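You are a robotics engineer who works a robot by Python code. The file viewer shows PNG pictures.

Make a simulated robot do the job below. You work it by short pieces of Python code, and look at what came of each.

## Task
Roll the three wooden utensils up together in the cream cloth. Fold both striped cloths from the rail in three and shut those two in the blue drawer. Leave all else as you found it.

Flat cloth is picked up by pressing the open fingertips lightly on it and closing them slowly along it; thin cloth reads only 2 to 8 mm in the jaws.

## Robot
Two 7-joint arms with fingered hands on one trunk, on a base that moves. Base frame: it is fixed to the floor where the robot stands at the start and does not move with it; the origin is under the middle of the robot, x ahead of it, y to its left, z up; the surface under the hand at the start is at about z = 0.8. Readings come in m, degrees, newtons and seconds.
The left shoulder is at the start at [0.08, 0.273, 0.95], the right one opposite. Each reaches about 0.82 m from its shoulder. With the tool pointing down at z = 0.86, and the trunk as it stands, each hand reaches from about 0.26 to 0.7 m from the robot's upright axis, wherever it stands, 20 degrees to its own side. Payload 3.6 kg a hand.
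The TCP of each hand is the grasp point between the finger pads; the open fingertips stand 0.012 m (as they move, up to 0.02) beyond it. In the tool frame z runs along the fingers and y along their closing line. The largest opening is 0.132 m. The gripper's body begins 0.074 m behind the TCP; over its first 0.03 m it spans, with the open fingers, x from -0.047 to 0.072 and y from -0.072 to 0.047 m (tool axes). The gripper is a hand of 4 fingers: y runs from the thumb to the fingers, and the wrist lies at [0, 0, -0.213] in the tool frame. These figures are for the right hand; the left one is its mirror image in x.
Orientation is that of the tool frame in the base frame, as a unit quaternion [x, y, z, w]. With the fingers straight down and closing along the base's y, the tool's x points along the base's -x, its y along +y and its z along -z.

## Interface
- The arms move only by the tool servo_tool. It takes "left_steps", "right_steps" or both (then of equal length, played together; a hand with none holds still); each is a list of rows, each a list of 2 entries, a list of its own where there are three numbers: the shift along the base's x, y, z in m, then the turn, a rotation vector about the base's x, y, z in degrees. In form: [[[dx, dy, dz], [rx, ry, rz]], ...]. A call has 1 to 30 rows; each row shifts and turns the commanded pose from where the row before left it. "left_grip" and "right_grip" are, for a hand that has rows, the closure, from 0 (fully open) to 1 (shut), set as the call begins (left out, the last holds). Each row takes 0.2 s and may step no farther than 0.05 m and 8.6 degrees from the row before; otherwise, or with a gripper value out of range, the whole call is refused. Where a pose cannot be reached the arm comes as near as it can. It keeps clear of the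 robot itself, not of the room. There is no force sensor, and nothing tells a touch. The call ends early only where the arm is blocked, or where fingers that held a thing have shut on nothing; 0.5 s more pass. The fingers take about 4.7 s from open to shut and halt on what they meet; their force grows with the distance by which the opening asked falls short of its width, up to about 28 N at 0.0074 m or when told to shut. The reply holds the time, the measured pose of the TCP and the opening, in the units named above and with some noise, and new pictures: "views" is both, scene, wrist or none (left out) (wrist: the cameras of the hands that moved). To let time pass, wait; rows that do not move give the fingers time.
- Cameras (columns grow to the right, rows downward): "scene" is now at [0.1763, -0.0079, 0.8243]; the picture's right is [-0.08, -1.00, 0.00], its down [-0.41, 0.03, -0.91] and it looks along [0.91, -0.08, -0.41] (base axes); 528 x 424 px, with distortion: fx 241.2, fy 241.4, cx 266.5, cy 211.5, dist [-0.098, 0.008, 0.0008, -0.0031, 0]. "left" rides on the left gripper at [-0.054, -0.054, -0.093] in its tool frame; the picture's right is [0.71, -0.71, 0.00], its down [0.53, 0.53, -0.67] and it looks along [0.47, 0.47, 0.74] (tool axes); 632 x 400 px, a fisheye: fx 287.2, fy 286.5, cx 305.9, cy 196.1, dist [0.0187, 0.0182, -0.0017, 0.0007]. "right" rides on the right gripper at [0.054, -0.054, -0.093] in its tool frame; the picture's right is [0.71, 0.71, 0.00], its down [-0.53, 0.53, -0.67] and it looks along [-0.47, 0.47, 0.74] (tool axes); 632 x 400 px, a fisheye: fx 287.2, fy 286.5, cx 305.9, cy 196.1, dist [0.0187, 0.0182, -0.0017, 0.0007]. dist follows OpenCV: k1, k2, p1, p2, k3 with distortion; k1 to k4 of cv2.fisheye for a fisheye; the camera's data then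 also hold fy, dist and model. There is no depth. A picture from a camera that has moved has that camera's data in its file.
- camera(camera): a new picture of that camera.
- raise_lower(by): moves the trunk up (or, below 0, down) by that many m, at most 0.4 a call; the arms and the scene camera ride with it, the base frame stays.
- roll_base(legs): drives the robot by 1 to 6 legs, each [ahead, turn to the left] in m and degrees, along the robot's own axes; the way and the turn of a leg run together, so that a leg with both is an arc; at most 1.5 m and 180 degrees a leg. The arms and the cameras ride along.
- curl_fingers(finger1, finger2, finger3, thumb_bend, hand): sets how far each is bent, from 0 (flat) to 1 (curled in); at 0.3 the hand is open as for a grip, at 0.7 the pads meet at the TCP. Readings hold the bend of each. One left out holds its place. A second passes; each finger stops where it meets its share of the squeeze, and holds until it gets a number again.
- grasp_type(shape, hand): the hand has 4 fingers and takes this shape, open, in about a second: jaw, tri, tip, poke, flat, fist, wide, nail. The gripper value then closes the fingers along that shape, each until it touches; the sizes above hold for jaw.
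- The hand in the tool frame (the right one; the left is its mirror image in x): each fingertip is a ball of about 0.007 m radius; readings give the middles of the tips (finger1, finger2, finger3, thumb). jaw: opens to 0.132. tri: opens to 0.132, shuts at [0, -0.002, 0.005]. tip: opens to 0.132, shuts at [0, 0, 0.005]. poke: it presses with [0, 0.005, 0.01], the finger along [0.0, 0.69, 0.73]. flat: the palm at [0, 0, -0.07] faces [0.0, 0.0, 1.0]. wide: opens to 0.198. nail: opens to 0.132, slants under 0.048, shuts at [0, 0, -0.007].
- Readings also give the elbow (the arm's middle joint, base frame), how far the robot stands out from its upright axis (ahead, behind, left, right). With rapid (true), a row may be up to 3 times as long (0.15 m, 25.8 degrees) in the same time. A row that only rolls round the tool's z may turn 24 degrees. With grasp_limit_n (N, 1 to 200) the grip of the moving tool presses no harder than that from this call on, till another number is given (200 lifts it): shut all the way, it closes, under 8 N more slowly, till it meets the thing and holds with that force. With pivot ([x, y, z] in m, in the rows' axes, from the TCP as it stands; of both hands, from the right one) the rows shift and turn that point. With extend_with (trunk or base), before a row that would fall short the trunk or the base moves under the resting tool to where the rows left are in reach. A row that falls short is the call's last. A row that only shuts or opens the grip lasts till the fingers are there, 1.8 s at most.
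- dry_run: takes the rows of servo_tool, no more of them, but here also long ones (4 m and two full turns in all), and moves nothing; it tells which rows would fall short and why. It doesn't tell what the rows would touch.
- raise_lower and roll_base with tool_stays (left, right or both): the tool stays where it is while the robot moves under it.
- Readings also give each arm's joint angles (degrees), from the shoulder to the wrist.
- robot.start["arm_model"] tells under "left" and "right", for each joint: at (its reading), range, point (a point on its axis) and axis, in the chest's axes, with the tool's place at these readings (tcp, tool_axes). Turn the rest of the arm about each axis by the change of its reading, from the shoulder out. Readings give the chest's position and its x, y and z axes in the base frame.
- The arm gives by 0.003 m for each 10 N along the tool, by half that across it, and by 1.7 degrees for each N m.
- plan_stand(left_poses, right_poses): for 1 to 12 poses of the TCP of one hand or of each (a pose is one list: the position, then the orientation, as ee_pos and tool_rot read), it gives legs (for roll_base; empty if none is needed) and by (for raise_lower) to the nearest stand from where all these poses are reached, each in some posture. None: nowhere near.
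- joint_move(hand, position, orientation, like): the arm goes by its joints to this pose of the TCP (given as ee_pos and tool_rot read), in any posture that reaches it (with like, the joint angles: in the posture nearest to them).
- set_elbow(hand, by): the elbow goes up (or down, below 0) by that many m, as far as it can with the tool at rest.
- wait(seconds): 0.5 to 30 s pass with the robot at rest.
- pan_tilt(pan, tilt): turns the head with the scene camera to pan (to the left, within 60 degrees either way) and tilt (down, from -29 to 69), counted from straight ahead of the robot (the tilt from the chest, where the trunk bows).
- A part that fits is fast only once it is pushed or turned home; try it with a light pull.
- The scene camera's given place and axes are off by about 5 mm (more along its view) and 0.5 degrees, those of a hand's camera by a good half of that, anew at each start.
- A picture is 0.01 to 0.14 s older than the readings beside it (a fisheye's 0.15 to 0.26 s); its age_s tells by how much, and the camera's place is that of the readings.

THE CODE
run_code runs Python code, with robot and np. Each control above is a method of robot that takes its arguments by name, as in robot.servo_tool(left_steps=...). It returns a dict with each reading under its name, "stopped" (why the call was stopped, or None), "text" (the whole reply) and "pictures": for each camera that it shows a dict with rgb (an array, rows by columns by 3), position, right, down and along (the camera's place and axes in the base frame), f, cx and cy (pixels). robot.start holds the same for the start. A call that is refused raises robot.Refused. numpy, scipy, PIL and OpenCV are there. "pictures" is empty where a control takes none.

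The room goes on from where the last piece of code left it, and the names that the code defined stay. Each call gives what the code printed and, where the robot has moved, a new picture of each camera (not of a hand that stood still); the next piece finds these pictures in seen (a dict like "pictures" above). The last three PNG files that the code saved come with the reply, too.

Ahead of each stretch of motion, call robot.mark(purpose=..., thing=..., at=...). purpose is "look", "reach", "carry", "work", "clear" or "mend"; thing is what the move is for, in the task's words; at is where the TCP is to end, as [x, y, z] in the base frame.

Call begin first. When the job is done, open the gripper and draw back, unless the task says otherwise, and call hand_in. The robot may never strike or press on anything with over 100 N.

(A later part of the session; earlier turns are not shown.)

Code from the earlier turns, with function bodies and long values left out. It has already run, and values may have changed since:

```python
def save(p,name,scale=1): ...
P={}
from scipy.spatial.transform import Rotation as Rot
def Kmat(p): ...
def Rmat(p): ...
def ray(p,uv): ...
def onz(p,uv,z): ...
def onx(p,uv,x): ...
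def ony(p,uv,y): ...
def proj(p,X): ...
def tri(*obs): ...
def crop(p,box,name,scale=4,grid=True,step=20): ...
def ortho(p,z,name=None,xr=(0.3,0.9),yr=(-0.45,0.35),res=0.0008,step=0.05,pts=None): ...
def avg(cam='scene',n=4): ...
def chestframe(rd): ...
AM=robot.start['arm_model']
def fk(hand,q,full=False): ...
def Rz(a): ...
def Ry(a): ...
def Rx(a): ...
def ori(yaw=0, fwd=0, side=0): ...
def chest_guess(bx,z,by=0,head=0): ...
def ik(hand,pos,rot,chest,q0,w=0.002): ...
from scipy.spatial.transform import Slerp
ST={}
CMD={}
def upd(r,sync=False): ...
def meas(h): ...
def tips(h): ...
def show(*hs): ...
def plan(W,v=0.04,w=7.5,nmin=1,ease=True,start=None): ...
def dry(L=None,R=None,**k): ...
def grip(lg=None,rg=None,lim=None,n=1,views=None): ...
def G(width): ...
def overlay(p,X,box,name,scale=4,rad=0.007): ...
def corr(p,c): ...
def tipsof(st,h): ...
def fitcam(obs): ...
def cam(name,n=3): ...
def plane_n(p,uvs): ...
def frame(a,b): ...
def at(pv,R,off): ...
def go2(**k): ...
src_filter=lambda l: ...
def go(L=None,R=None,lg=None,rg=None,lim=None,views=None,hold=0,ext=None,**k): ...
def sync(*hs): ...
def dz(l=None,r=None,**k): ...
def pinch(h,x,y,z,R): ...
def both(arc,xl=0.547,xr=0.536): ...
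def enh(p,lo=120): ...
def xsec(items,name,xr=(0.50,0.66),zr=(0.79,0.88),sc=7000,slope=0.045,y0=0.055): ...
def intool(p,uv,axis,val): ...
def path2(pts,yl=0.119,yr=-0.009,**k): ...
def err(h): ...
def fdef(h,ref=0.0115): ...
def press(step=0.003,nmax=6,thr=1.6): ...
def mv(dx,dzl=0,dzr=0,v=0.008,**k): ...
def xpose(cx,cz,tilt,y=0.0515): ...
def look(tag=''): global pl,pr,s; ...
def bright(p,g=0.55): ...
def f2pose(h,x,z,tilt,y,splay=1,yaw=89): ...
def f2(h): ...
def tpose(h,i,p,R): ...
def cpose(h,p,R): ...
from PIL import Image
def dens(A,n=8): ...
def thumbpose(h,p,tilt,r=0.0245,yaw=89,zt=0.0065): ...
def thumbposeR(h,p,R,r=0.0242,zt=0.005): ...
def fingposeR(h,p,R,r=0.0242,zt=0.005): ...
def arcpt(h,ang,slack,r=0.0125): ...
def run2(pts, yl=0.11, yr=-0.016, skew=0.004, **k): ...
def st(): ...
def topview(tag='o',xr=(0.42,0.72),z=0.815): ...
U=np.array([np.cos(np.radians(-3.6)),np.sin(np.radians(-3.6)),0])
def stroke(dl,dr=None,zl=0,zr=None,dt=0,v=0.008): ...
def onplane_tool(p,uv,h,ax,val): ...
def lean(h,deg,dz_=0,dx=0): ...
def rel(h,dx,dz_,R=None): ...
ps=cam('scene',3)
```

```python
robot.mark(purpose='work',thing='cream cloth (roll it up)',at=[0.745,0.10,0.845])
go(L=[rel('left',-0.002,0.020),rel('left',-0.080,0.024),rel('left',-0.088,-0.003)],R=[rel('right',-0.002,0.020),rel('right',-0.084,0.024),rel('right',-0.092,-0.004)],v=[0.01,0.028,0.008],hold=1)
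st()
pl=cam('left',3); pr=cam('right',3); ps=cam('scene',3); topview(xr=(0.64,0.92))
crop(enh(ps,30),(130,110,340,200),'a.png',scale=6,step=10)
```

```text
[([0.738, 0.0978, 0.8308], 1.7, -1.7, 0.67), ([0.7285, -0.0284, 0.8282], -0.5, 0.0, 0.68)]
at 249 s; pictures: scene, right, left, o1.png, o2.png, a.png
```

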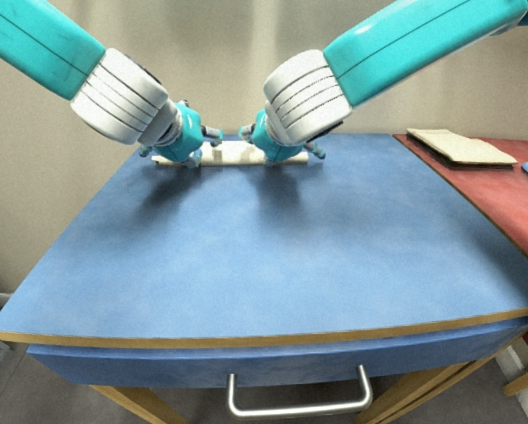

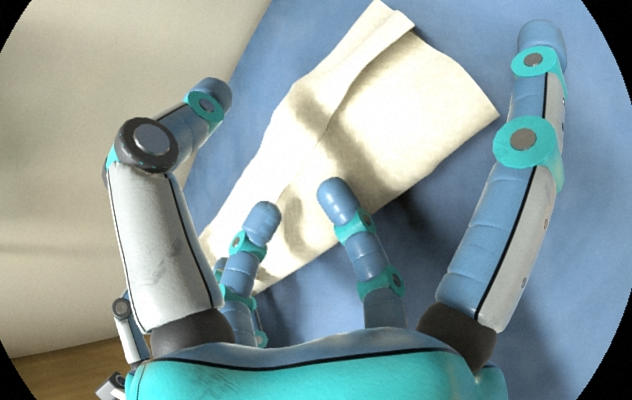

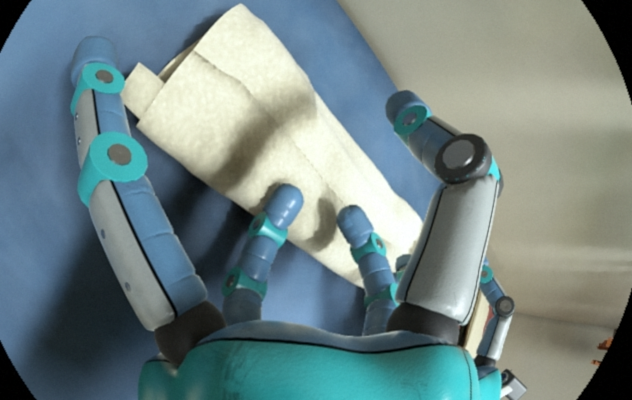

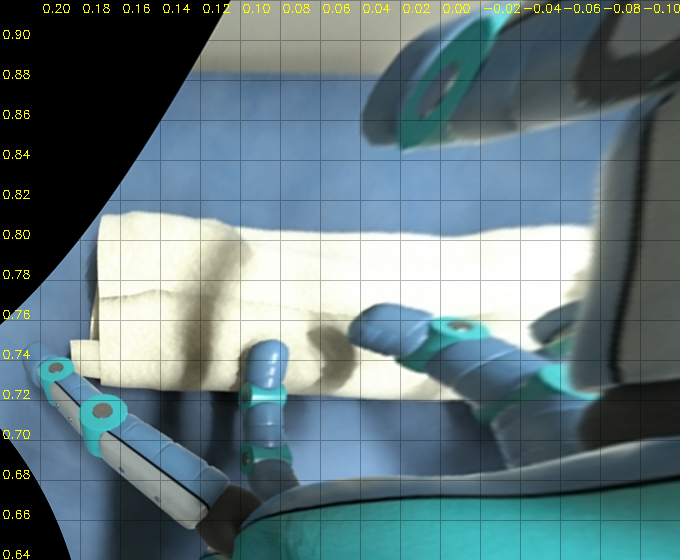

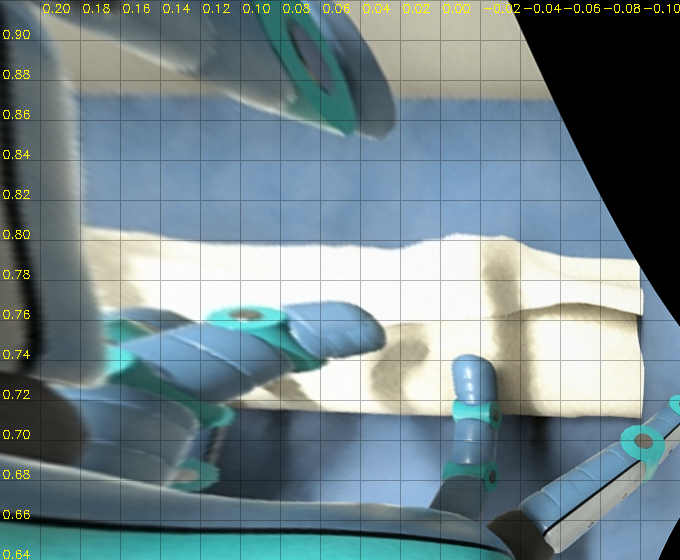

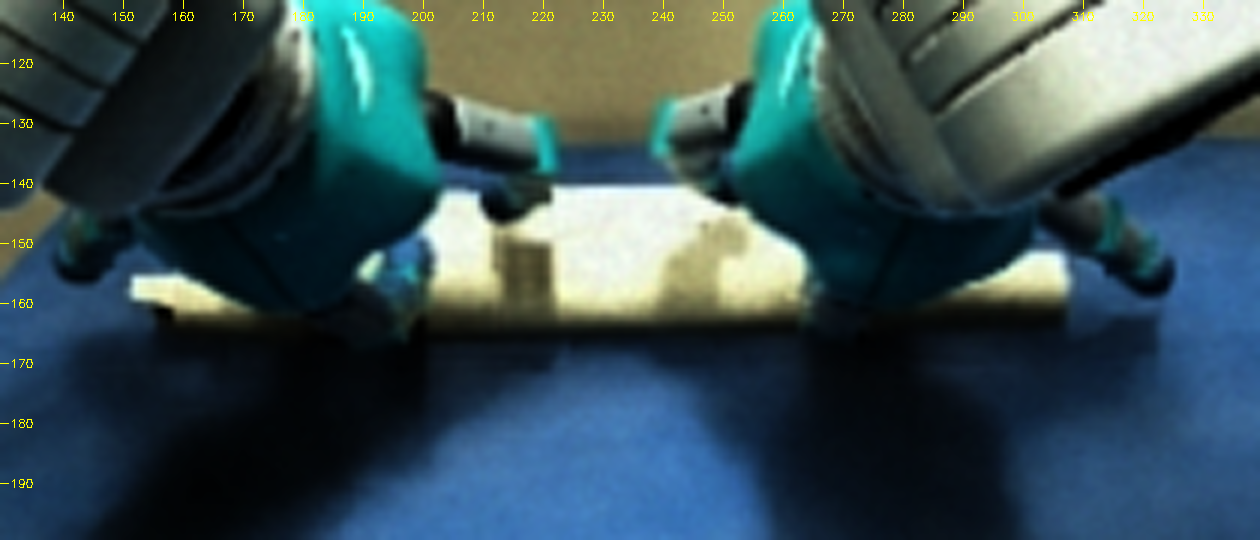

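```python
print([onz(pl,uv,0.8015).round(3).tolist() for uv in [(345,10),(385,66)]],[onz(pr,uv,0.7975).round(3).tolist() for uv in [(268,6),(236,70)]])
robot.mark(purpose='work',thing='cream cloth (roll it up)',at=[0.84,0.09,0.85])
go(L=[rel('left',0.004,-0.002),rel('left',0.045,0.003),rel('left',0.098,0.0035)],R=[rel('right',0.004,-0.002),rel('right',0.046,0.0035),rel('right',0.101,0.005)],v=[0.003,0.008,0.008])
st(); print(tips('left').round(3),tips('right').round(3))
pl=cam('left',3); pr=cam('right',3); ps=cam('scene',3); topview(xr=(0.68,0.94))
crop(enh(ps,30),(130,100,340,190),'a.png',scale=6,step=10)
```

```text
[[0.907, 0.108, 0.802], [0.908, 0.042, 0.802]] [[0.894, -0.044, 0.798], [0.891, 0.02, 0.798]]
[([0.8365, 0.0911, 0.8368], 1.7, 0.8, 0.68), ([0.8289, -0.0354, 0.8345], 0.6, -0.2, 0.69)]
[[0.833 0.189 0.839]
 [0.836 0.091 0.837]
 [0.842 0.061 0.85 ]
 [0.874 0.097 0.889]] [[ 0.819 -0.134  0.821]
 [ 0.829 -0.035  0.83 ]
 [ 0.836 -0.006  0.846]
 [ 0.865 -0.048  0.878]]
at 253 s; pictures: scene, right, left, o1.png, o2.png, a.png
```

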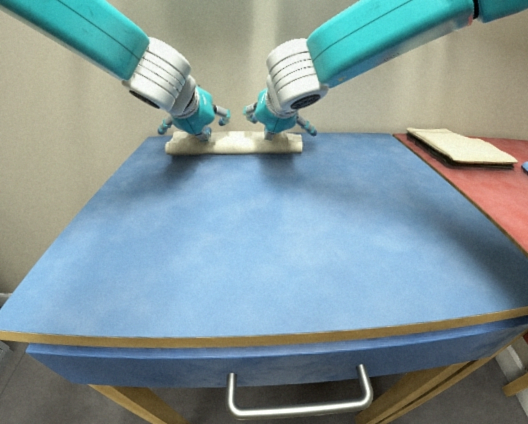

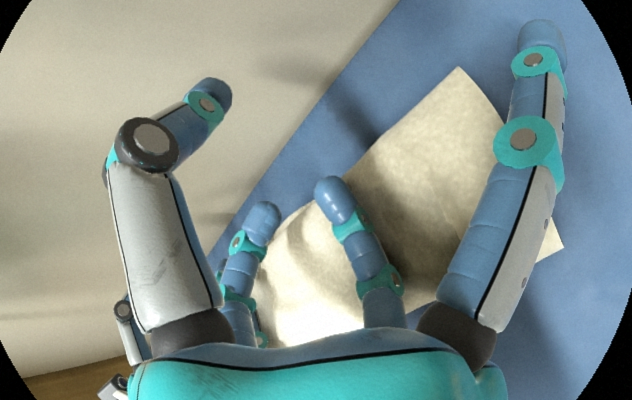

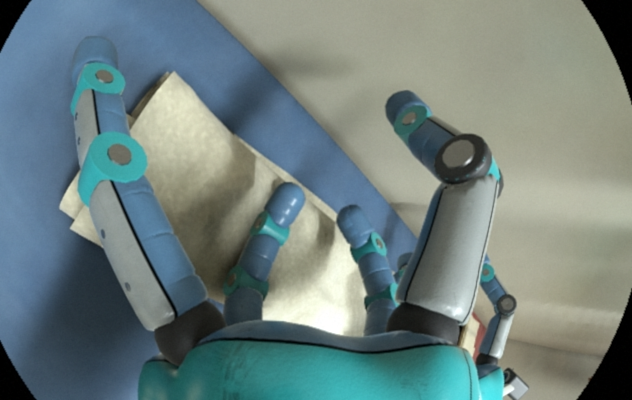

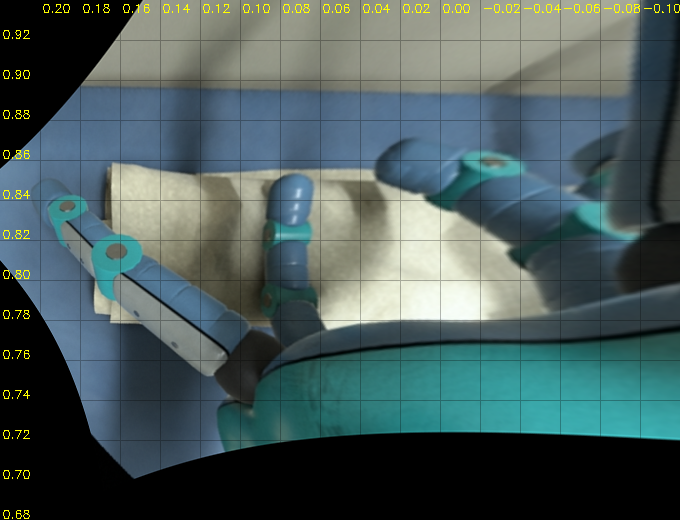

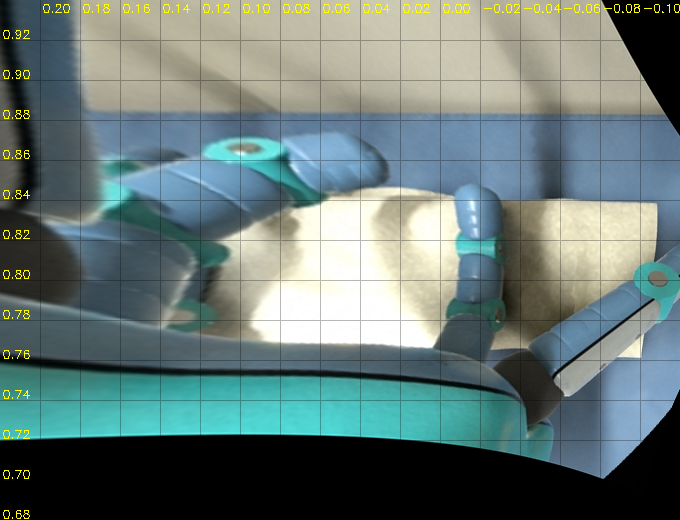

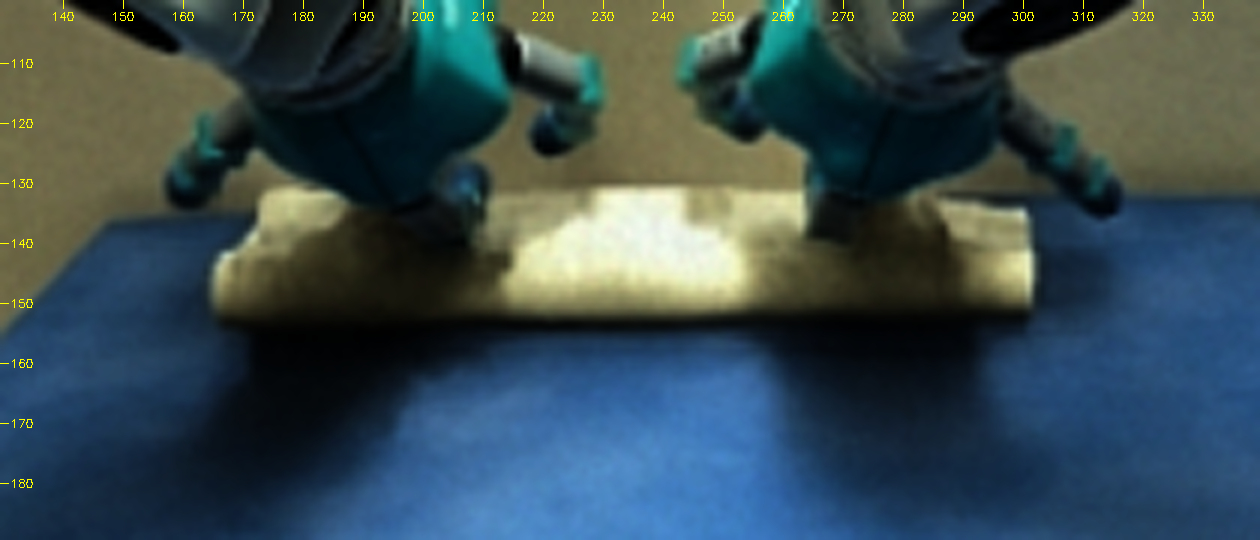

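```python
robot.mark(purpose='work',thing='cream cloth (roll it up)',at=[0.845,0.09,0.85])
go(L=[rel('left',-0.002,0.012),rel('left',-0.043,0.013),rel('left',-0.049,-0.0045)],R=[rel('right',-0.002,0.012),rel('right',-0.048,0.013),rel('right',-0.054,-0.006)],v=[0.01,0.022,0.007],hold=1)
st()
go(L=[rel('left',0.004,-0.001),rel('left',0.035,0.003),rel('left',0.056,0.0035)],R=[rel('right',0.004,-0.001),rel('right',0.036,0.0035),rel('right',0.057,0.0045)],v=[0.003,0.008,0.007])
st(); print(tips('left').round(3),tips('right').round(3))
pl=cam('left',3); pr=cam('right',3); ps=cam('scene',3); topview(xr=(0.70,0.94))
crop(enh(ps,30),(130,100,340,190),'a.png',scale=6,step=10)
```

```text
[([0.7865, 0.0941, 0.8306], 1.7, -0.9, 0.67), ([0.7753, -0.0317, 0.8274], -0.2, -0.1, 0.68)]
[([0.8423, 0.0911, 0.8359], 3.3, -0.9, 0.69), ([0.8324, -0.035, 0.8314], -0.2, -0.6, 0.68)]
[[0.838 0.189 0.837]
 [0.842 0.091 0.836]
 [0.847 0.061 0.847]
 [0.88  0.097 0.886]] [[ 0.822 -0.134  0.819]
 [ 0.832 -0.035  0.827]
 [ 0.84  -0.006  0.845]
 [ 0.868 -0.048  0.876]]
at 257 s; pictures: scene, right, left, o1.png, o2.png, a.png
```

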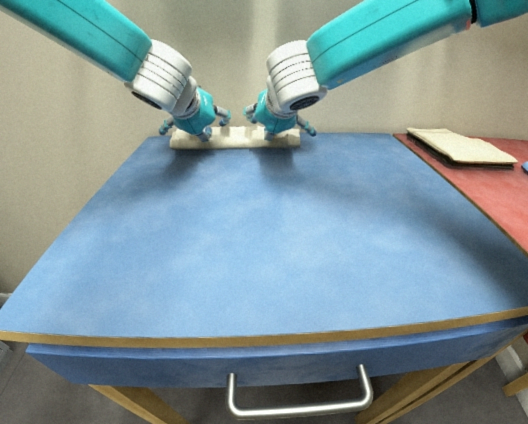

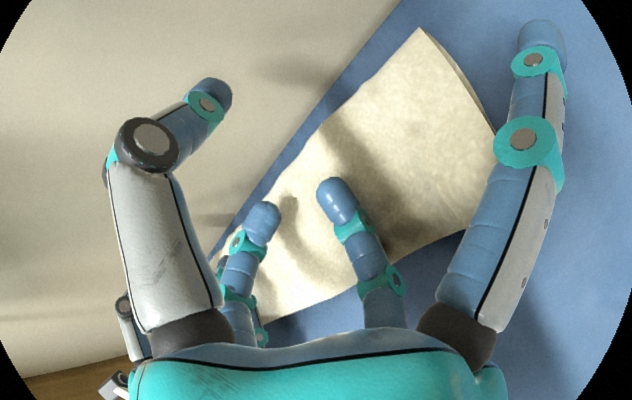

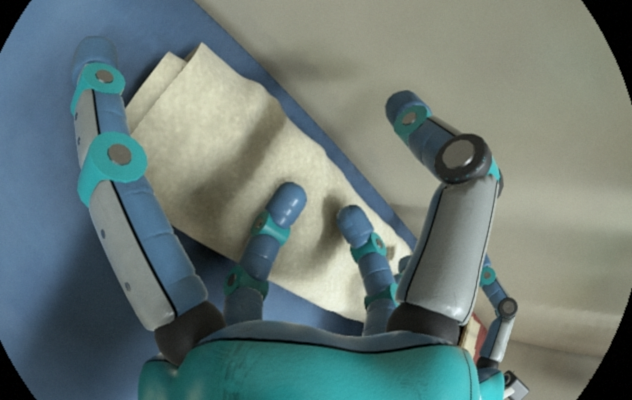

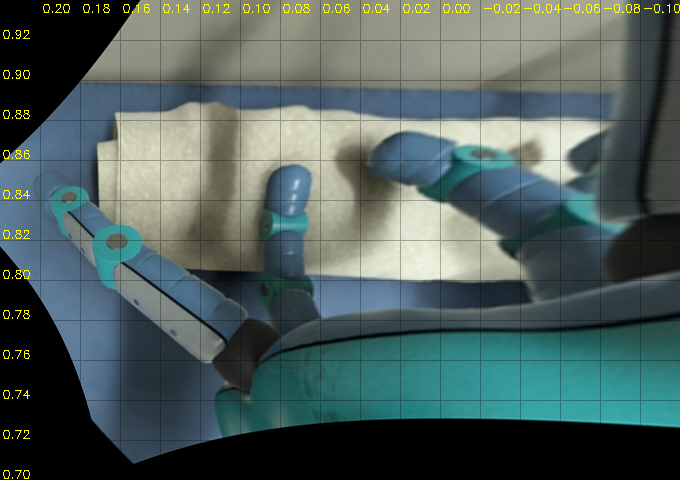

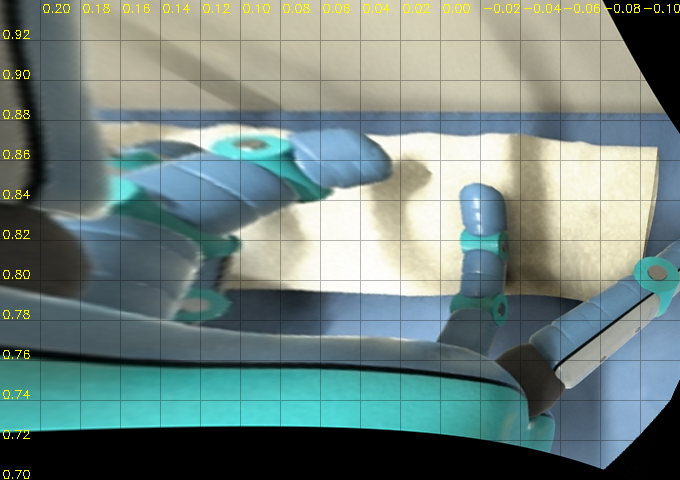

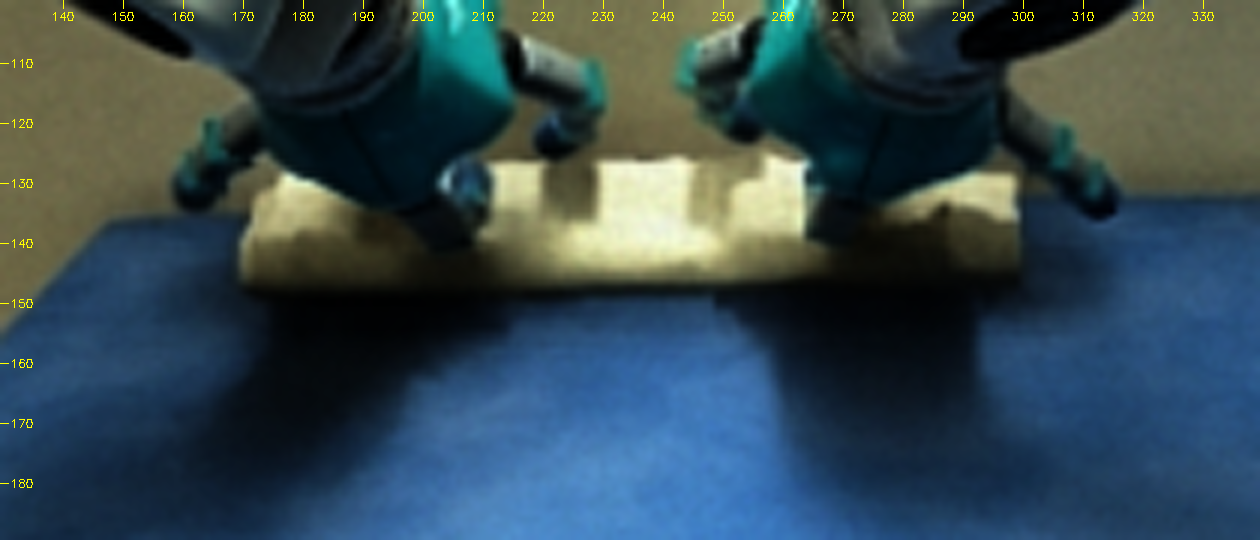

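```python
robot.mark(purpose='look',thing='striped cloths on the rail',at=meas('left')[0].tolist())
r=upd(robot.pan_tilt(pan=-3,tilt=-2))
pa=cam('scene',5); P['rail_a']=pa
Image.fromarray(pa['rgb']).resize((1584,1272),Image.LANCZOS).save('s.png')
for h in('left','right'):
    m=AM[h]; print(h,np.round(m['point'],3).tolist(),np.round(m['axis'],2).tolist(),m['at'],m['range'])
```

```text
left [[0.019, 0.215, 0.001], [0.035, 0.273, 0.032], [0.097, 0.314, 0.089], [0.249, 0.384, 0.232], [0.284, 0.3, 0.265], [0.313, 0.109, 0.294], [0.323, 0.109, 0.24]] [[0.0, -0.96, -0.3], [-0.57, -0.24, 0.79], [-0.66, -0.44, -0.61], [0.69, -0.01, -0.73], [-0.15, 0.98, -0.15], [0.97, 0.18, 0.19], [-0.19, 0.01, 0.98]] [124.68, 54.16, -73.78, 103.98, -58.52, 96.45, -9.96] [[-66.0, 170.0], [-23.0, 147.0], [-147.0, 147.0], [2.0, 144.0], [-164.0, 164.0], [-115.0, 115.0], [-172.0, 172.0]]
right [[0.019, -0.215, 0.001], [0.031, -0.272, 0.036], [0.068, -0.326, 0.103], [0.175, -0.43, 0.265], [0.242, -0.364, 0.288], [0.351, -0.201, 0.291], [0.361, -0.202, 0.237]] [[-0.0, -0.96, 0.3], [0.79, -0.18, -0.58], [0.4, -0.57, 0.72], [-0.62, 0.4, 0.67], [0.55, 0.83, 0.02], [-0.82, 0.55, -0.16], [0.19, -0.01, -0.98]] [142.22, 66.51, -106.74, 104.13, -51.45, 85.07, 146.35] [[-66.0, 170.0], [-23.0, 147.0], [-147.0, 147.0], [2.0, 144.0], [-164.0, 164.0], [-115.0, 115.0], [-172.0, 172.0]]
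at 259 s; pictures: scene, s.png
```

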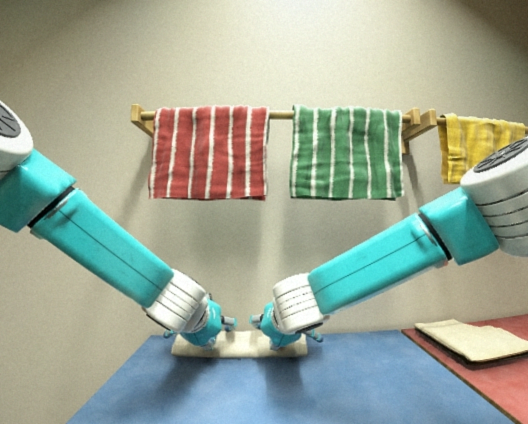

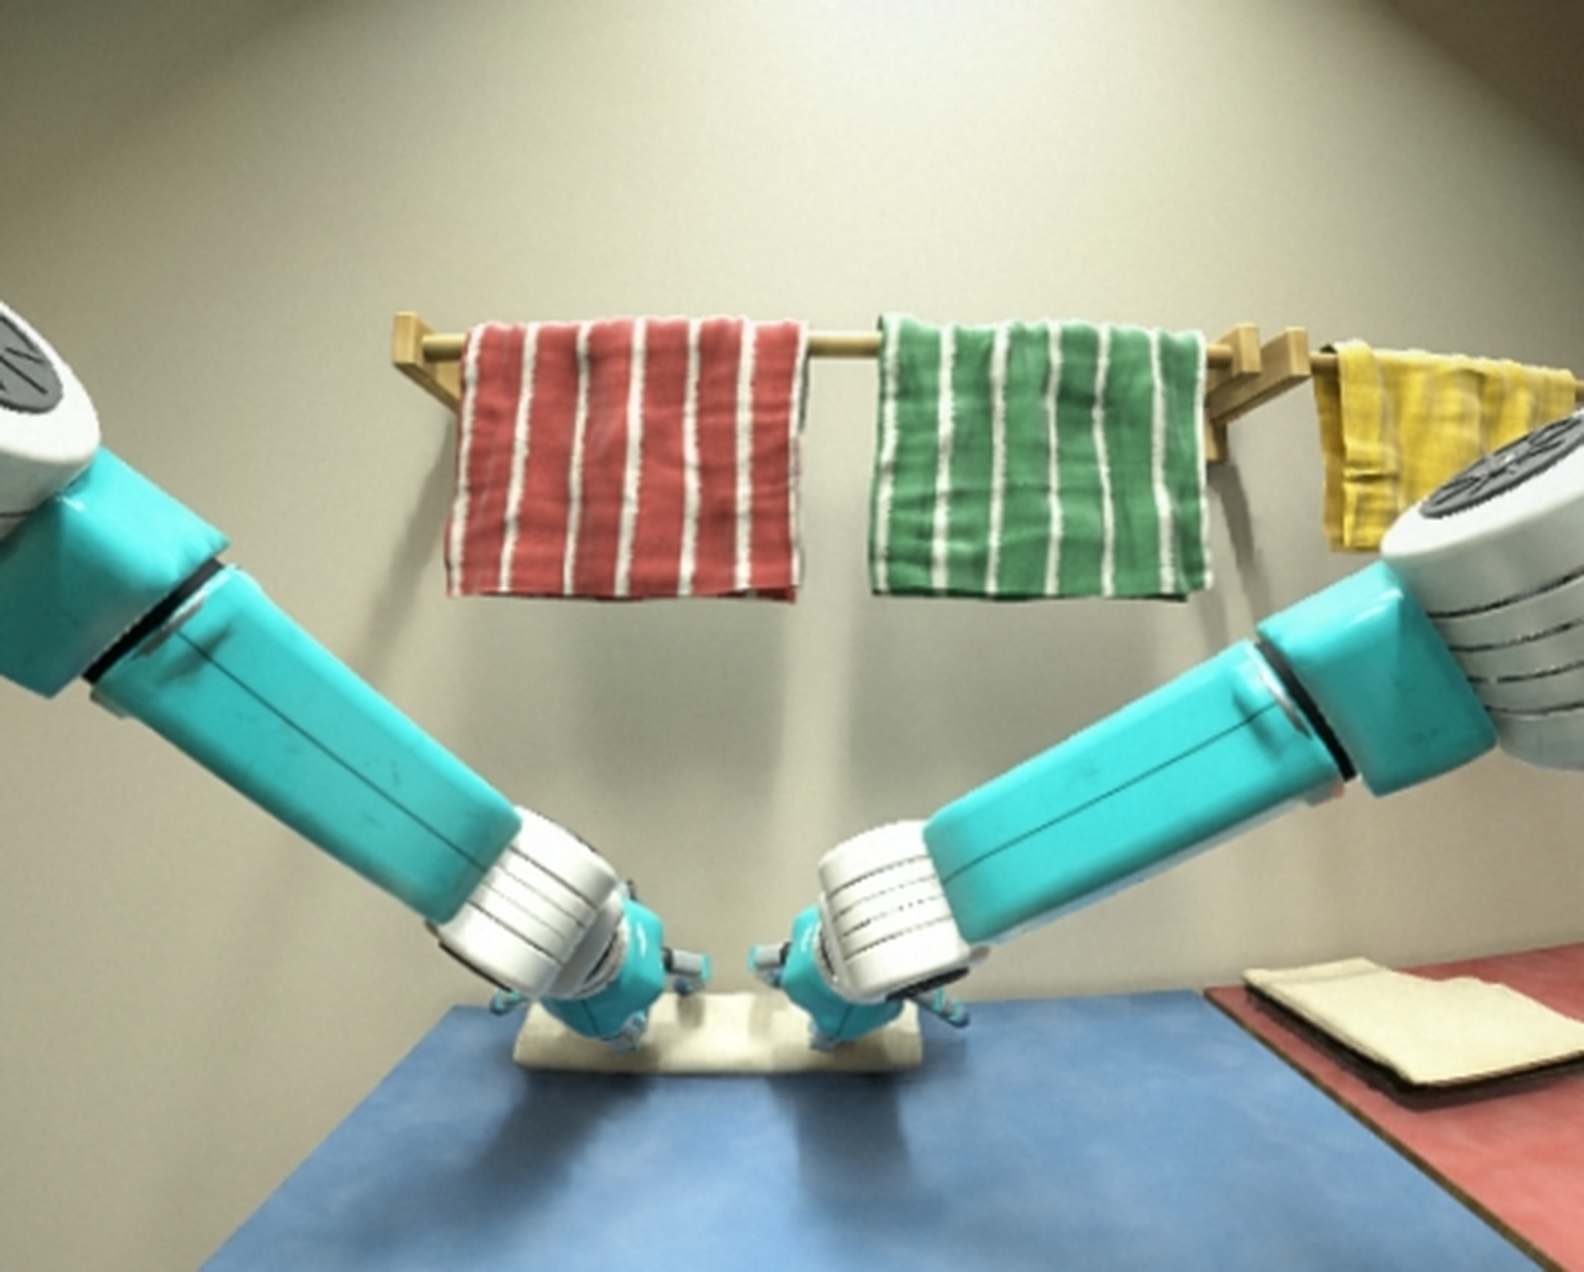

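```python
def chest_at(bx,by,head,z):
    cp,cR=chest_guess(bx,z,by,head); return cp-Rz(head).apply([0.005,0,0]),cR
def elbow(h,q,ch):
    T,A,pts,ax=fk(h,q,True); return ch[0]+ch[1]@pts[3], ch[0]+ch[1]@pts[5]
def sols(h,p,R,ch,n=40,seed=0):
    rng=np.random.default_rng(seed); rg=np.array(AM[h]['range']); out=[]
    for i in range(n):
        q0=rng.uniform(rg[:,0],rg[:,1]); q0[0]=rng.uniform(0,130); q0[1]=rng.uniform(0,70); q0[2]=rng.uniform(-120,20); q0[3]=rng.uniform(40,120)
        q,e,a=ik(h,p,R,ch,q0)
        if e<0.001 and a<0.5: out.append(q)
    return out
ch=chest_at(0.05,-0.047,10,1.2)
for h,y in(('left',0.2),('right',-0.01)):
    S=sols(h,[0.772,y,1.14],ori(89,125),ch,24)
    for q in sorted(S,key=lambda q:q[2]): print(h,q.round(0),elbow(h,q,ch)[0].round(2))
```

```text
left [  90.    9. -146.   35.  -13.  -73.  -10.] [0.35 0.23 1.17]
left [  90.    9. -146.   35.  -13.  -73.  -10.] [0.35 0.23 1.17]
left [  90.    9. -146.   35.  -13.  -73.  -10.] [0.35 0.23 1.17]
left [  84.   14. -118.   35.  -38.  -69.  -19.] [0.35 0.26 1.15]
left [  81.   15. -109.   35.  -46.  -67.  -21.] [0.35 0.27 1.14]
left [ 78.  16. -97.  35. 123.  63. 156.] [0.34 0.28 1.13]
left [ 74.  16. -83.  35. 110.  59. 154.] [0.34 0.28 1.12]
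left [ 70.  15. -71.  35.  99.  55. 152.] [0.33 0.28 1.1 ]
left [ 70.  15. -70.  35.  98.  55. 152.] [0.33 0.28 1.1 ]
left [ 70.  15. -69.  35.  97.  55. 152.] [0.33 0.28 1.1 ]
left [ 67.  14. -57.  35.  86.  51. 152.] [0.33 0.28 1.09]
left [ 66.  13. -54.  35.  82.  50. 152.] [0.33 0.27 1.09]
left [ 65.  13. -52.  35.  80.  49. 153.] [0.32 0.27 1.08]
left [  63.   10.  -42.   35. -111.  -46.  -26.] [0.32 0.27 1.07]
left [ 59.   3. -13.  35.  33.  38. 163.] [0.31 0.24 1.06]
left [  59.   -1.   -2.   34. -163.  -37.  -12.] [0.31 0.23 1.05]
left [  59.   -1.   -2.   34. -163.  -37.  -12.] [0.31 0.23 1.05]
left [ 59.  -2.   4.  35.  10.  36. 171.] [0.31 0.22 1.05]
left [ 60.  -8.  23.  35. 163. -37.   1.] [0.31 0.2  1.05]
left [ 62. -10.  33.  35. 150. -38.   6.] [0.31 0.19 1.06]
left [  63.  -12.   41.   35.  -40.   39. -171.] [0.31 0.18 1.06]
left [  63.  -12.   41.   35.  -40.   39. -171.] [0.31 0.18 1.06]
right [  94.    0. -146.   40.   11.  -84.  -30.] [ 0.41 -0.16  1.18]
right [  94.    0. -146.   40.   11.  -84.  -30.] [ 0.41 -0.16  1.18]
right [  93.    1. -142.   40.    7.  -84.  -32.] [ 0.41 -0.17  1.18]
right [  85.    8. -110.   40.  -25.  -82.  -44.] [ 0.43 -0.2   1.15]
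right [  83.    9. -106.   40.  -29.  -82.  -45.] [ 0.43 -0.2   1.15]
right [ 77.   9. -88.  40. 134.  77. 129.] [ 0.42 -0.22  1.12]
right [ 71.   8. -71.  40. 118.  72. 125.] [ 0.41 -0.22  1.1 ]
right [ 67.   7. -60.  40. 106.  67. 123.] [ 0.41 -0.22  1.08]
right [ 67.   6. -59.  40. 105.  67. 123.] [ 0.41 -0.22  1.08]
right [ 67.   6. -59.  40. 105.  67. 123.] [ 0.41 -0.22  1.08]
right [ 67.   6. -59.  40. 105.  67. 123.] [ 0.41 -0.22  1.08]
right [ 64.   4. -49.  40.  96.  63. 122.] [ 0.4  -0.21  1.07]
right [ 63.   3. -46.  40.  92.  62. 122.] [ 0.4  -0.21  1.07]
right [ 63.   3. -45.  40.  91.  61. 122.] [ 0.4  -0.21  1.06]
right [ 62.   2. -41.  40.  87.  60. 122.] [ 0.39 -0.21  1.06]
right [  60.   -1.  -30.   39. -105.  -55.  -57.] [ 0.38 -0.2   1.05]
right [  59.   -3.  -25.   39. -111.  -53.  -57.] [ 0.38 -0.2   1.05]
right [ 57. -12.   2.  39.  37.  46. 131.] [ 0.36 -0.17  1.04]
right [  58.  -17.   17.   39. -163.  -43.  -42.] [ 0.35 -0.15  1.04]
right [  58.  -17.   17.   39. -163.  -43.  -42.] [ 0.35 -0.15  1.04]
right [ 58. -18.  22.  39.  11.  43. 141.] [ 0.34 -0.15  1.05]
at 259 s; pictures: none, as the robot has not moved
```

```python
crop(pa,(135,175,415,215),'a.png',scale=5,step=10)
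c2=P['c2']
for nm,X in dict(rl=(0.779,0.21,1.128),rr=(0.779,-0.02,1.128),gl=(0.779,-0.075,1.128),gr=(0.779,-0.305,1.128)).items():
    print(nm,[(k,np.round(proj(P[k],X),0).tolist()) for k in('rail_a','c2','R1','L1','R2','L2','R0','L0')])
crop(c2,(165,160,400,200),'b.png',scale=6,step=10)
Image.fromarray(np.hstack([P['R1']['rgb'],P['R2']['rgb']])).save('c.png')
```

```text
rl [('rail_a', [146.0, 196.0]), ('c2', [183.0, 177.0]), ('R1', [329.0, 327.0]), ('L1', [-16.0, -51.0]), ('R2', [395.0, 379.0]), ('L2', [-74.0, 60.0]), ('R0', [333.0, 495.0]), ('L0', [-498.0, 129.0])]
rr [('rail_a', [265.0, 196.0]), ('c2', [274.0, 176.0]), ('R1', [243.0, 290.0]), ('L1', [93.0, -270.0]), ('R2', [298.0, 358.0]), ('L2', [98.0, -385.0]), ('R0', [217.0, 507.0]), ('L0', [-838.0, -787.0])]
gl [('rail_a', [293.0, 197.0]), ('c2', [296.0, 176.0]), ('R1', [217.0, 277.0]), ('L1', [136.0, -320.0]), ('R2', [261.0, 347.0]), ('L2', [208.0, -475.0]), ('R0', [178.0, 507.0]), ('L0', [-705.0, -1142.0])]
gr [('rail_a', [402.0, 198.0]), ('c2', [384.0, 177.0]), ('R1', [93.0, 205.0]), ('L1', [341.0, -461.0]), ('R2', [44.0, 245.0]), ('L2', [585.0, -573.0]), ('R0', [-29.0, 459.0]), ('L0', [469.0, -1511.0])]
at 259 s; pictures: a.png, b.png, c.png
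```

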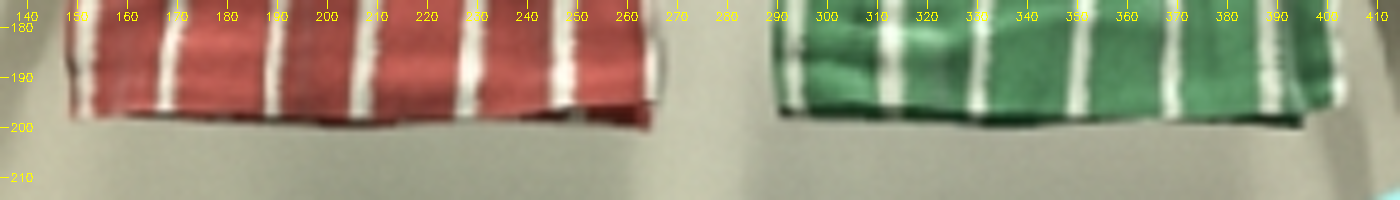

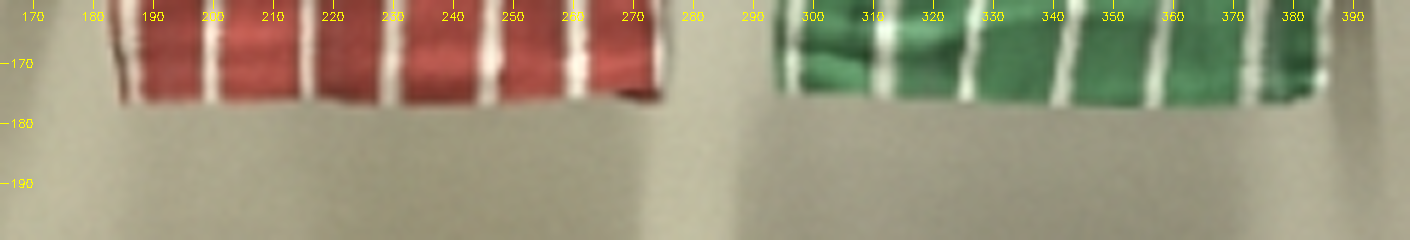

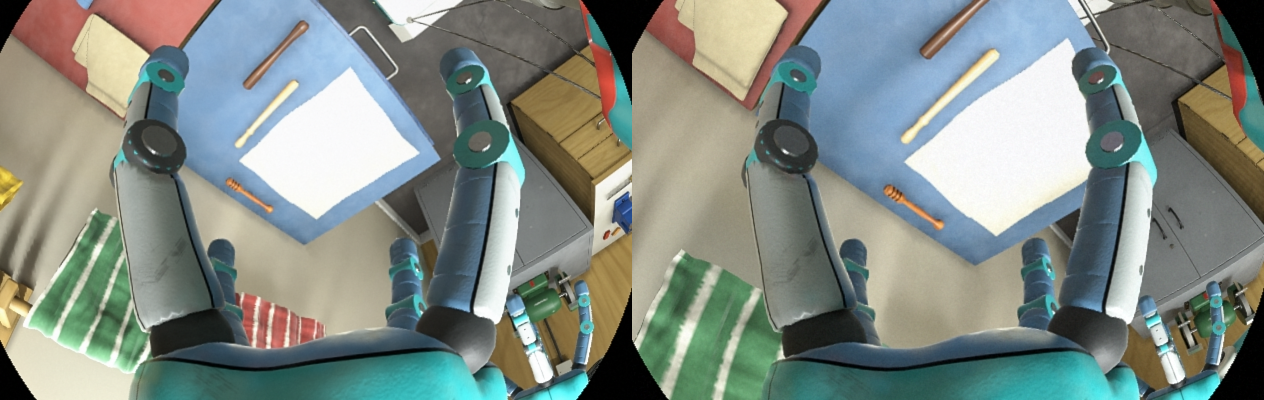

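```python
Ar=[(149,198),(168,197),(189.5,197.5),(207,198),(228.5,197.5),(247.5,196),(266.5,194.5)]; Br=[(185,177),(200,176.5),(216,176),(230,176.5),(246,177),(260.5,175.7),(275.3,174.5)]
Ag=[(290.5,195.5),(312.5,196.5),(330.5,197.5),(350,198),(369,197.5),(388.5,197.5),(403.5,195.5)]; Bg=[(294.5,175),(312,175.5),(325.5,176.3),(341.5,177),(357,177),(373.5,176.5),(385.7,175)]
for a,b in list(zip(Ar,Br))+list(zip(Ag,Bg)):
    X,e=tri((pa,a),(c2,b)); print(X.round(4),np.round(e,4))
ch=(np.array(ST['chest position']),np.array(ST['chest axes']).T)
def jpath(h,p0,R0,p1,R1,qs,qe):
    q0=ik(h,p0,R0,ch,qs); q1=ik(h,p1,R1,ch,qe); print(h,q0[0].round(0),round(q0[1],4),q1[0].round(0),round(q1[1],4))
    for t in np.linspace(0,1,7):
        T,A=fk(h,q0[0]*(1-t)+q1[0]*t); print('   ',(ch[0]+ch[1]@T).round(3),(ch[1]@A[:,2]).round(2))
    return q1[0]
qL1=jpath('left',[0.70,0.24,0.93],ori(89,60),[0.70,0.20,1.07],ori(89,120),ST['left_joint angles'],[85,35,-100,80,-30,-60,-20])
qR1=jpath('right',[0.70,-0.10,0.93],ori(89,60),[0.70,-0.01,1.07],ori(89,120),ST['right_joint angles'],[85,25,-100,80,-20,-70,-40])
```

```text
[0.7932 0.2105 1.1256] [0.0003 0.0003]
[0.7875 0.1697 1.1271] [0.0001 0.0001]
[0.7979 0.1303 1.127 ] [0.0004 0.0004]
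[0.7942 0.0939 1.1259] [0.0002 0.0002]
[0.7838 0.0509 1.1259] [0.0007 0.0007]
[0.7842 0.0141 1.129 ] [0.0009 0.0009]
[ 0.7833 -0.0232  1.1321] [0.0008 0.0008]
[ 0.7861 -0.0716  1.1307] [0.0002 0.0002]
[ 0.7893 -0.1169  1.1293] [0.0001 0.0001]
[ 0.7861 -0.1522  1.1276] [0.0011 0.0011]
[ 0.7839 -0.1929  1.1266] [0.0005 0.0005]
[ 0.7801 -0.2321  1.1276] [0.0003 0.0003]
[ 0.7866 -0.2789  1.1287] [0.0003 0.0003]
[ 0.7827 -0.3105  1.1332] [0.0009 0.0009]
left [  81.   62.  -95.  120. -163.   66.  103.] 0.0019 [  84.   48. -111.  112.  -42. -104.  -56.] 0.0
    [0.701 0.24  0.932] [ 0.85  0.01 -0.52]
    [0.632 0.144 0.871] [ 0.53 -0.41 -0.75]
    [0.568 0.06  0.889] [ 0.22 -0.77 -0.6 ]
    [0.556 0.012 0.961] [ 0.17 -0.97 -0.19]
    [0.603 0.021 1.035] [ 0.39 -0.89  0.22]
    [0.669 0.091 1.073] [ 0.71 -0.54  0.45]
    [0.7  0.2  1.07] [0.87 0.   0.5 ]
right [ 100.   37. -110.  112. -154.   74.  124.] 0.0 [  89.   18. -106.   92.  -28. -109.  -61.] 0.0
    [ 0.7  -0.1   0.93] [ 0.87  0.   -0.5 ]
    [ 0.615 -0.021  0.846] [ 0.45  0.31 -0.84]
    [0.531 0.072 0.854] [ 0.05  0.67 -0.74]
    [0.51  0.147 0.935] [-0.05  0.95 -0.3 ]
    [0.568 0.163 1.027] [0.22 0.96 0.19]
    [0.655 0.103 1.076] [0.64 0.6  0.47]
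    [ 0.7  -0.01  1.07] [0.87 0.   0.5 ]
at 259 s; pictures: none, as the robot has not moved
```

```python
def track(h,poses,ch,q0,verbose=True,n=4):
    q=np.array(q0,float); prev=None
    for p,R in poses:
        if prev is not None:
            sl=Slerp([0,1],Rot.concatenate([prev[1],R]))
            for t in np.linspace(0,1,n+1)[1:-1]: q=ik(h,prev[0]*(1-t)+np.array(p)*t,sl(t),ch,q)[0]
        q,e,a=ik(h,p,R,ch,q); prev=(np.array(p),R)
        if verbose: print('  ',h[0],np.round(p,3),q.round(0),round(e,4),round(a,1),elbow(h,q,ch)[0].round(2))
    return q
def keys(y): return [([0.73,y,1.11],ori(89,120)),([0.785,y,1.146],ori(89,122)),([0.66,y,1.30],ori(89,115)),([0.58,y,1.57],ori(89,112)),([0.69,y,1.20],ori(89,70)),([0.47,y,0.95],ori(89,15)),([0.575,y,0.825],ori(89,-28)),([0.69,y,0.815],ori(89,0)),([0.59,y,0.93],ori(89,10)),([0.47,y,0.83],ori(89,25))]
ch=(np.array(ST['chest position']),np.array(ST['chest axes']).T)
q=jpath('left',[0.72,0.30,1.0],ori(89,48),[0.72,0.29,1.06],ori(89,105),ST['left_joint angles'],[85,35,-90,80,-30,-60,-20]); track('left',keys(0.197),ch,q)
q=jpath('right',[0.72,-0.22,1.0],ori(89,48),[0.72,-0.20,1.06],ori(89,105),ST['right_joint angles'],[85,25,-90,80,-20,-70,-40]); track('right',keys(-0.01),ch,q)
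```

```text
left [ 130.   58. -146.  113. -142.   30.  115.] 0.0 [  83.   67. -107.  119.  -35.  -83.  -53.] 0.0
    [0.72 0.3  1.  ] [ 0.74 -0.   -0.67]
    [0.664 0.22  0.943] [ 0.5  -0.35 -0.79]
    [0.627 0.142 0.95 ] [ 0.36 -0.69 -0.63]
    [0.628 0.101 0.998] [ 0.4  -0.87 -0.3 ]
    [0.662 0.115 1.05 ] [ 0.6  -0.8   0.05]
    [0.704 0.185 1.075] [ 0.84 -0.47  0.25]
    [0.72 0.29 1.06] [0.97 0.   0.26]
   l [0.73  0.197 1.11 ] [  85.   50. -103.  110.  -40.  -95.  -59.] 0.0 0.0 [0.46 0.43 1.15]
   l [0.785 0.197 1.146] [  88.   48. -101.   98.  -37.  -86.  -54.] 0.0 0.0 [0.47 0.42 1.17]
   l [0.66  0.197 1.3  ] [107.  68. -90. 133.  -9. -90. -74.] 0.0 0.0 [0.4  0.47 1.28]
   l [0.58  0.197 1.57 ] [ 138.   72.  -73.  111.   38.  -74. -104.] 0.0 0.0 [0.32 0.46 1.38]
   l [0.69  0.197 1.2  ] [112.  69. -86. 124.  45. -74. -89.] 0.0 0.0 [0.39 0.47 1.3 ]
   l [0.47  0.197 0.95 ] [ 145.   44. -143.  143.   79.  -28.  -69.] 0.0 0.0 [0.37 0.33 1.41]
   l [0.575 0.197 0.825] [  96.   36. -119.   75.  136.  -73. -145.] 0.0 0.0 [0.49 0.35 1.18]
   l [0.69  0.197 0.815] [  99.   34. -122.   71.  122.  -52. -140.] 0.0 0.0 [0.49 0.33 1.19]
   l [0.59  0.197 0.93 ] [ 126.   48. -133.  114.  107.  -39. -110.] 0.0 0.0 [0.43 0.37 1.34]
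   l [0.47  0.197 0.83 ] [ 106.   42. -130.  143.   35.  -63.  -41.] 0.0 0.0 [0.48 0.37 1.24]
right [ 112.   61. -114.  114. -132.   52.  101.] 0.0 [  84.   54. -104.  118.  -29.  -92.  -58.] 0.0
    [ 0.72 -0.22  1.  ] [ 0.74  0.   -0.67]
    [ 0.657 -0.13   0.951] [ 0.47  0.41 -0.78]
    [ 0.611 -0.051  0.968] [ 0.28  0.76 -0.59]
    [ 0.609 -0.012  1.024] [ 0.3   0.93 -0.21]
    [ 0.65  -0.029  1.075] [0.54 0.83 0.13]
    [ 0.7   -0.099  1.089] [0.82 0.49 0.3 ]
    [ 0.72 -0.2   1.06] [0.97 0.   0.26]
   r [ 0.73 -0.01  1.11] [  89.   21.  -98.   90.  -30. -101.  -65.] 0.0 0.0 [ 0.51 -0.27  1.13]
   r [ 0.785 -0.01   1.146] [ 92.  20. -97.  78. -29. -90. -61.] 0.0 0.0 [ 0.51 -0.26  1.14]
   r [ 0.66 -0.01  1.3 ] [ 108.   33.  -81.  112.   -7. -103.  -83.] 0.0 0.0 [ 0.49 -0.29  1.26]
   r [ 0.58 -0.01  1.57] [ 133.   36.  -59.   91.   23.  -92. -108.] 0.0 0.0 [ 0.41 -0.28  1.39]
   r [ 0.69 -0.01  1.2 ] [102.  31. -65. 104.  35. -98. -93.] 0.0 0.0 [ 0.5  -0.3   1.23]
   r [ 0.47 -0.01  0.95] [  78.   19.  -61.  121.   69. -111.  -70.] 0.0 0.0 [ 0.5  -0.28  1.08]
   r [ 0.575 -0.01   0.825] [  72.    7.  -59.   50.   85. -105. -124.] 0.0 0.0 [ 0.48 -0.22  1.04]
   r [ 0.69  -0.01   0.815] [  77.    7.  -64.   45.   70.  -85. -128.] 0.0 0.0 [ 0.49 -0.21  1.06]
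   r [ 0.59 -0.01  0.93] [  78.   22.  -61.   95.   69. -100.  -96.] 0.0 0.0 [ 0.5  -0.29  1.09]
   r [ 0.47 -0.01  0.83] [  67.   17.  -80.  121.   41. -104.  -69.] 0.0 0.0 [ 0.48 -0.28  1.01]
at 259 s; pictures: none, as the robot has not moved
```

```python
ch=chest_at(0.08,-0.003,6,1.126)
def keys(y): return [([0.73,y,1.11],ori(89,120)),([0.785,y,1.146],ori(89,122)),([0.66,y,1.30],ori(89,115)),([0.58,y,1.57],ori(89,112)),([0.65,y,1.20],ori(89,65)),([0.44,y,0.95],ori(89,5)),([0.545,y,0.825],ori(89,-28)),([0.655,y,0.815],ori(89,0)),([0.555,y,0.93],ori(89,10)),([0.435,y,0.83],ori(89,22))]
q=jpath('left',[0.75,0.26,0.96],ori(89,52),[0.72,0.26,1.07],ori(89,110),ST['left_joint angles'],[85,35,-90,80,-30,-60,-20]); track('left',keys(0.19),ch,q)
q=jpath('right',[0.75,-0.14,0.96],ori(89,52),[0.72,-0.13,1.07],ori(89,110),ST['right_joint angles'],[85,25,-90,80,-20,-70,-40]); track('right',keys(-0.015),ch,q)
```

```text
left [ 118.   36. -140.   83. -137.   22.  116.] 0.0 [  87.   50. -104.   96.  -35.  -75.  -48.] 0.0
    [0.75 0.26 0.96] [ 0.79 -0.   -0.62]
    [0.701 0.188 0.91 ] [ 0.61 -0.32 -0.73]
    [0.669 0.119 0.919] [ 0.51 -0.63 -0.58]
    [0.665 0.083 0.968] [ 0.54 -0.8  -0.27]
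    [0.685 0.098 1.027] [ 0.68 -0.73  0.07]
    [0.711 0.163 1.067] [ 0.85 -0.43  0.3 ]
    [0.72 0.26 1.07] [ 0.94 -0.    0.34]
   l [0.73 0.19 1.11] [  89.   38. -101.   87.  -37.  -82.  -51.] 0.0 0.0 [0.39 0.39 1.14]
   l [0.785 0.19  1.146] [  91.   33. -100.   71.  -37.  -72.  -45.] 0.0 0.0 [0.4  0.36 1.15]
   l [0.66 0.19 1.3 ] [110.  56. -93. 113. -11. -77. -68.] 0.0 0.0 [0.34 0.44 1.27]
   l [0.58 0.19 1.57] [139.  62. -82.  96.  33. -61. -99.] 0.0 0.0 [0.25 0.42 1.39]
   l [0.65 0.19 1.2 ] [120.  59. -92. 110.  54. -64. -94.] 0.0 0.0 [0.31 0.44 1.32]
   l [0.44 0.19 0.95] [ 106.   57.  -96.  124.   97.  -69. -101.] 0.0 0.0 [0.34 0.45 1.26]
   l [0.545 0.19  0.825] [  86.   24.  -95.   51.  117.  -93. -148.] 0.0 0.0 [0.41 0.33 1.11]
   l [0.655 0.19  0.815] [  89.   23.  -97.   47.  105.  -70. -148.] 0.0 0.0 [0.41 0.32 1.12]
   l [0.555 0.19  0.93 ] [ 103.   49.  -98.  101.   94.  -66. -115.] 0.0 0.0 [0.37 0.42 1.23]
   l [0.435 0.19  0.83 ] [  90.   50. -105.  133.   49.  -68.  -73.] 0.0 0.0 [0.37 0.44 1.16]
right [ 105.   48. -112.   95. -136.   52.  105.] 0.0 [  86.   47. -101.  104.  -27.  -93.  -59.] 0.0
    [ 0.75 -0.14  0.96] [ 0.79  0.   -0.62]
    [ 0.681 -0.052  0.91 ] [ 0.51  0.4  -0.76]
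    [0.626 0.026 0.932] [ 0.29  0.76 -0.58]
    [0.616 0.065 0.998] [ 0.29  0.94 -0.2 ]
    [0.65  0.047 1.062] [0.5  0.84 0.18]
    [ 0.699 -0.025  1.088] [0.79 0.5  0.37]
    [ 0.72 -0.13  1.07] [0.94 0.   0.34]
   r [ 0.73  -0.015  1.11 ] [ 90.  27. -99.  84. -29. -95. -62.] 0.0 0.0 [ 0.47 -0.27  1.13]
   r [ 0.785 -0.015  1.146] [ 92.  25. -98.  69. -28. -84. -57.] 0.0 0.0 [ 0.47 -0.25  1.14]
   r [ 0.66  -0.015  1.3  ] [109.  40. -85. 107.  -6. -97. -80.] 0.0 0.0 [ 0.45 -0.3   1.26]
   r [ 0.58  -0.015  1.57 ] [ 134.   42.  -67.   87.   24.  -85. -107.] 0.0 0.0 [ 0.37 -0.28  1.38]
   r [ 0.65  -0.015  1.2  ] [107.  40. -68. 103.  45. -96. -92.] 0.0 0.0 [ 0.45 -0.3   1.25]
   r [ 0.44  -0.015  0.95 ] [  83.   31.  -64.  116.   84. -100.  -74.] 0.0 0.0 [ 0.47 -0.3   1.12]
   r [ 0.545 -0.015  0.825] [  75.   16.  -65.   51.   95. -101. -124.] 0.0 0.0 [ 0.45 -0.23  1.05]
   r [ 0.655 -0.015  0.815] [  80.   16.  -70.   48.   79.  -83. -126.] 0.0 0.0 [ 0.46 -0.22  1.07]
   r [ 0.555 -0.015  0.93 ] [ 84.  32. -67.  97.  76. -93. -93.] 0.0 0.0 [ 0.47 -0.3   1.12]
   r [ 0.435 -0.015  0.83 ] [ 74.  26. -82. 121.  50. -97. -64.] 0.0 0.0 [ 0.46 -0.28  1.05]
at 259 s; pictures: none, as the robot has not moved
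```

```python
robot.mark(purpose='clear',thing='cream cloth (roll)',at=[0.825,0.19,0.95])
go(L=[rel('left',-0.004,0.025),(np.array([0.825,0.19,0.95]),Rz(-5.5)*ori(89,52))],R=[rel('right',-0.004,0.025),(np.array([0.795,-0.205,0.95]),Rz(-5.5)*ori(89,52))],v=[0.015,0.04])
robot.mark(purpose='reach',thing='red striped cloth',at=[0.72,0.26,1.07])
r=upd(robot.roll_base(legs=[[-0.06,5.5]]),True)
show('left','right')
pb=cam('scene',4); P['rail_b']=pb
crop(enh(pb,30),(160,300,380,400),'a.png',scale=6,step=10)
```

```text
left pos [0.7439 0.2467 0.9482] err mm [0. 0. 0.] deg [0. 0. 0.] w 0.0972 fingers bend [0.04, 0.67, 0.55, 0.43] 
   q [107.7, 41.5, -123.8, 85.7, -136.3, 31.9, 102.2] elbow [0.3811, 0.3822, 1.2481] 
   tips(tool) [[-0.0966, 0.0006, -0.011], [-0.0013, 0.0121, 0.0048], [0.0312, 0.0005, 0.0058], [0.0003, -0.0536, 0.0059]]
right pos [ 0.7525 -0.149   0.9498] err mm [0. 0. 0.] deg [0. 0. 0.] w 0.0972 fingers bend [0.01, 0.67, 0.55, 0.44] 
   q [102.7, 47.4, -113.4, 95.1, -138.1, 51.0, 106.8] elbow [0.4501, -0.3581, 1.2331] 
   tips(tool) [[0.0984, 0.0005, -0.0112], [0.0003, 0.0107, 0.0047], [-0.0322, -0.0005, 0.0048], [-0.0004, -0.0511, 0.0058]]
t 262.3 stopped None chest [0.0915, -0.0039, 1.1311] base [0.0841, -0.0058, 5.3]
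at 262 s; pictures: scene, right, left, a.png
```

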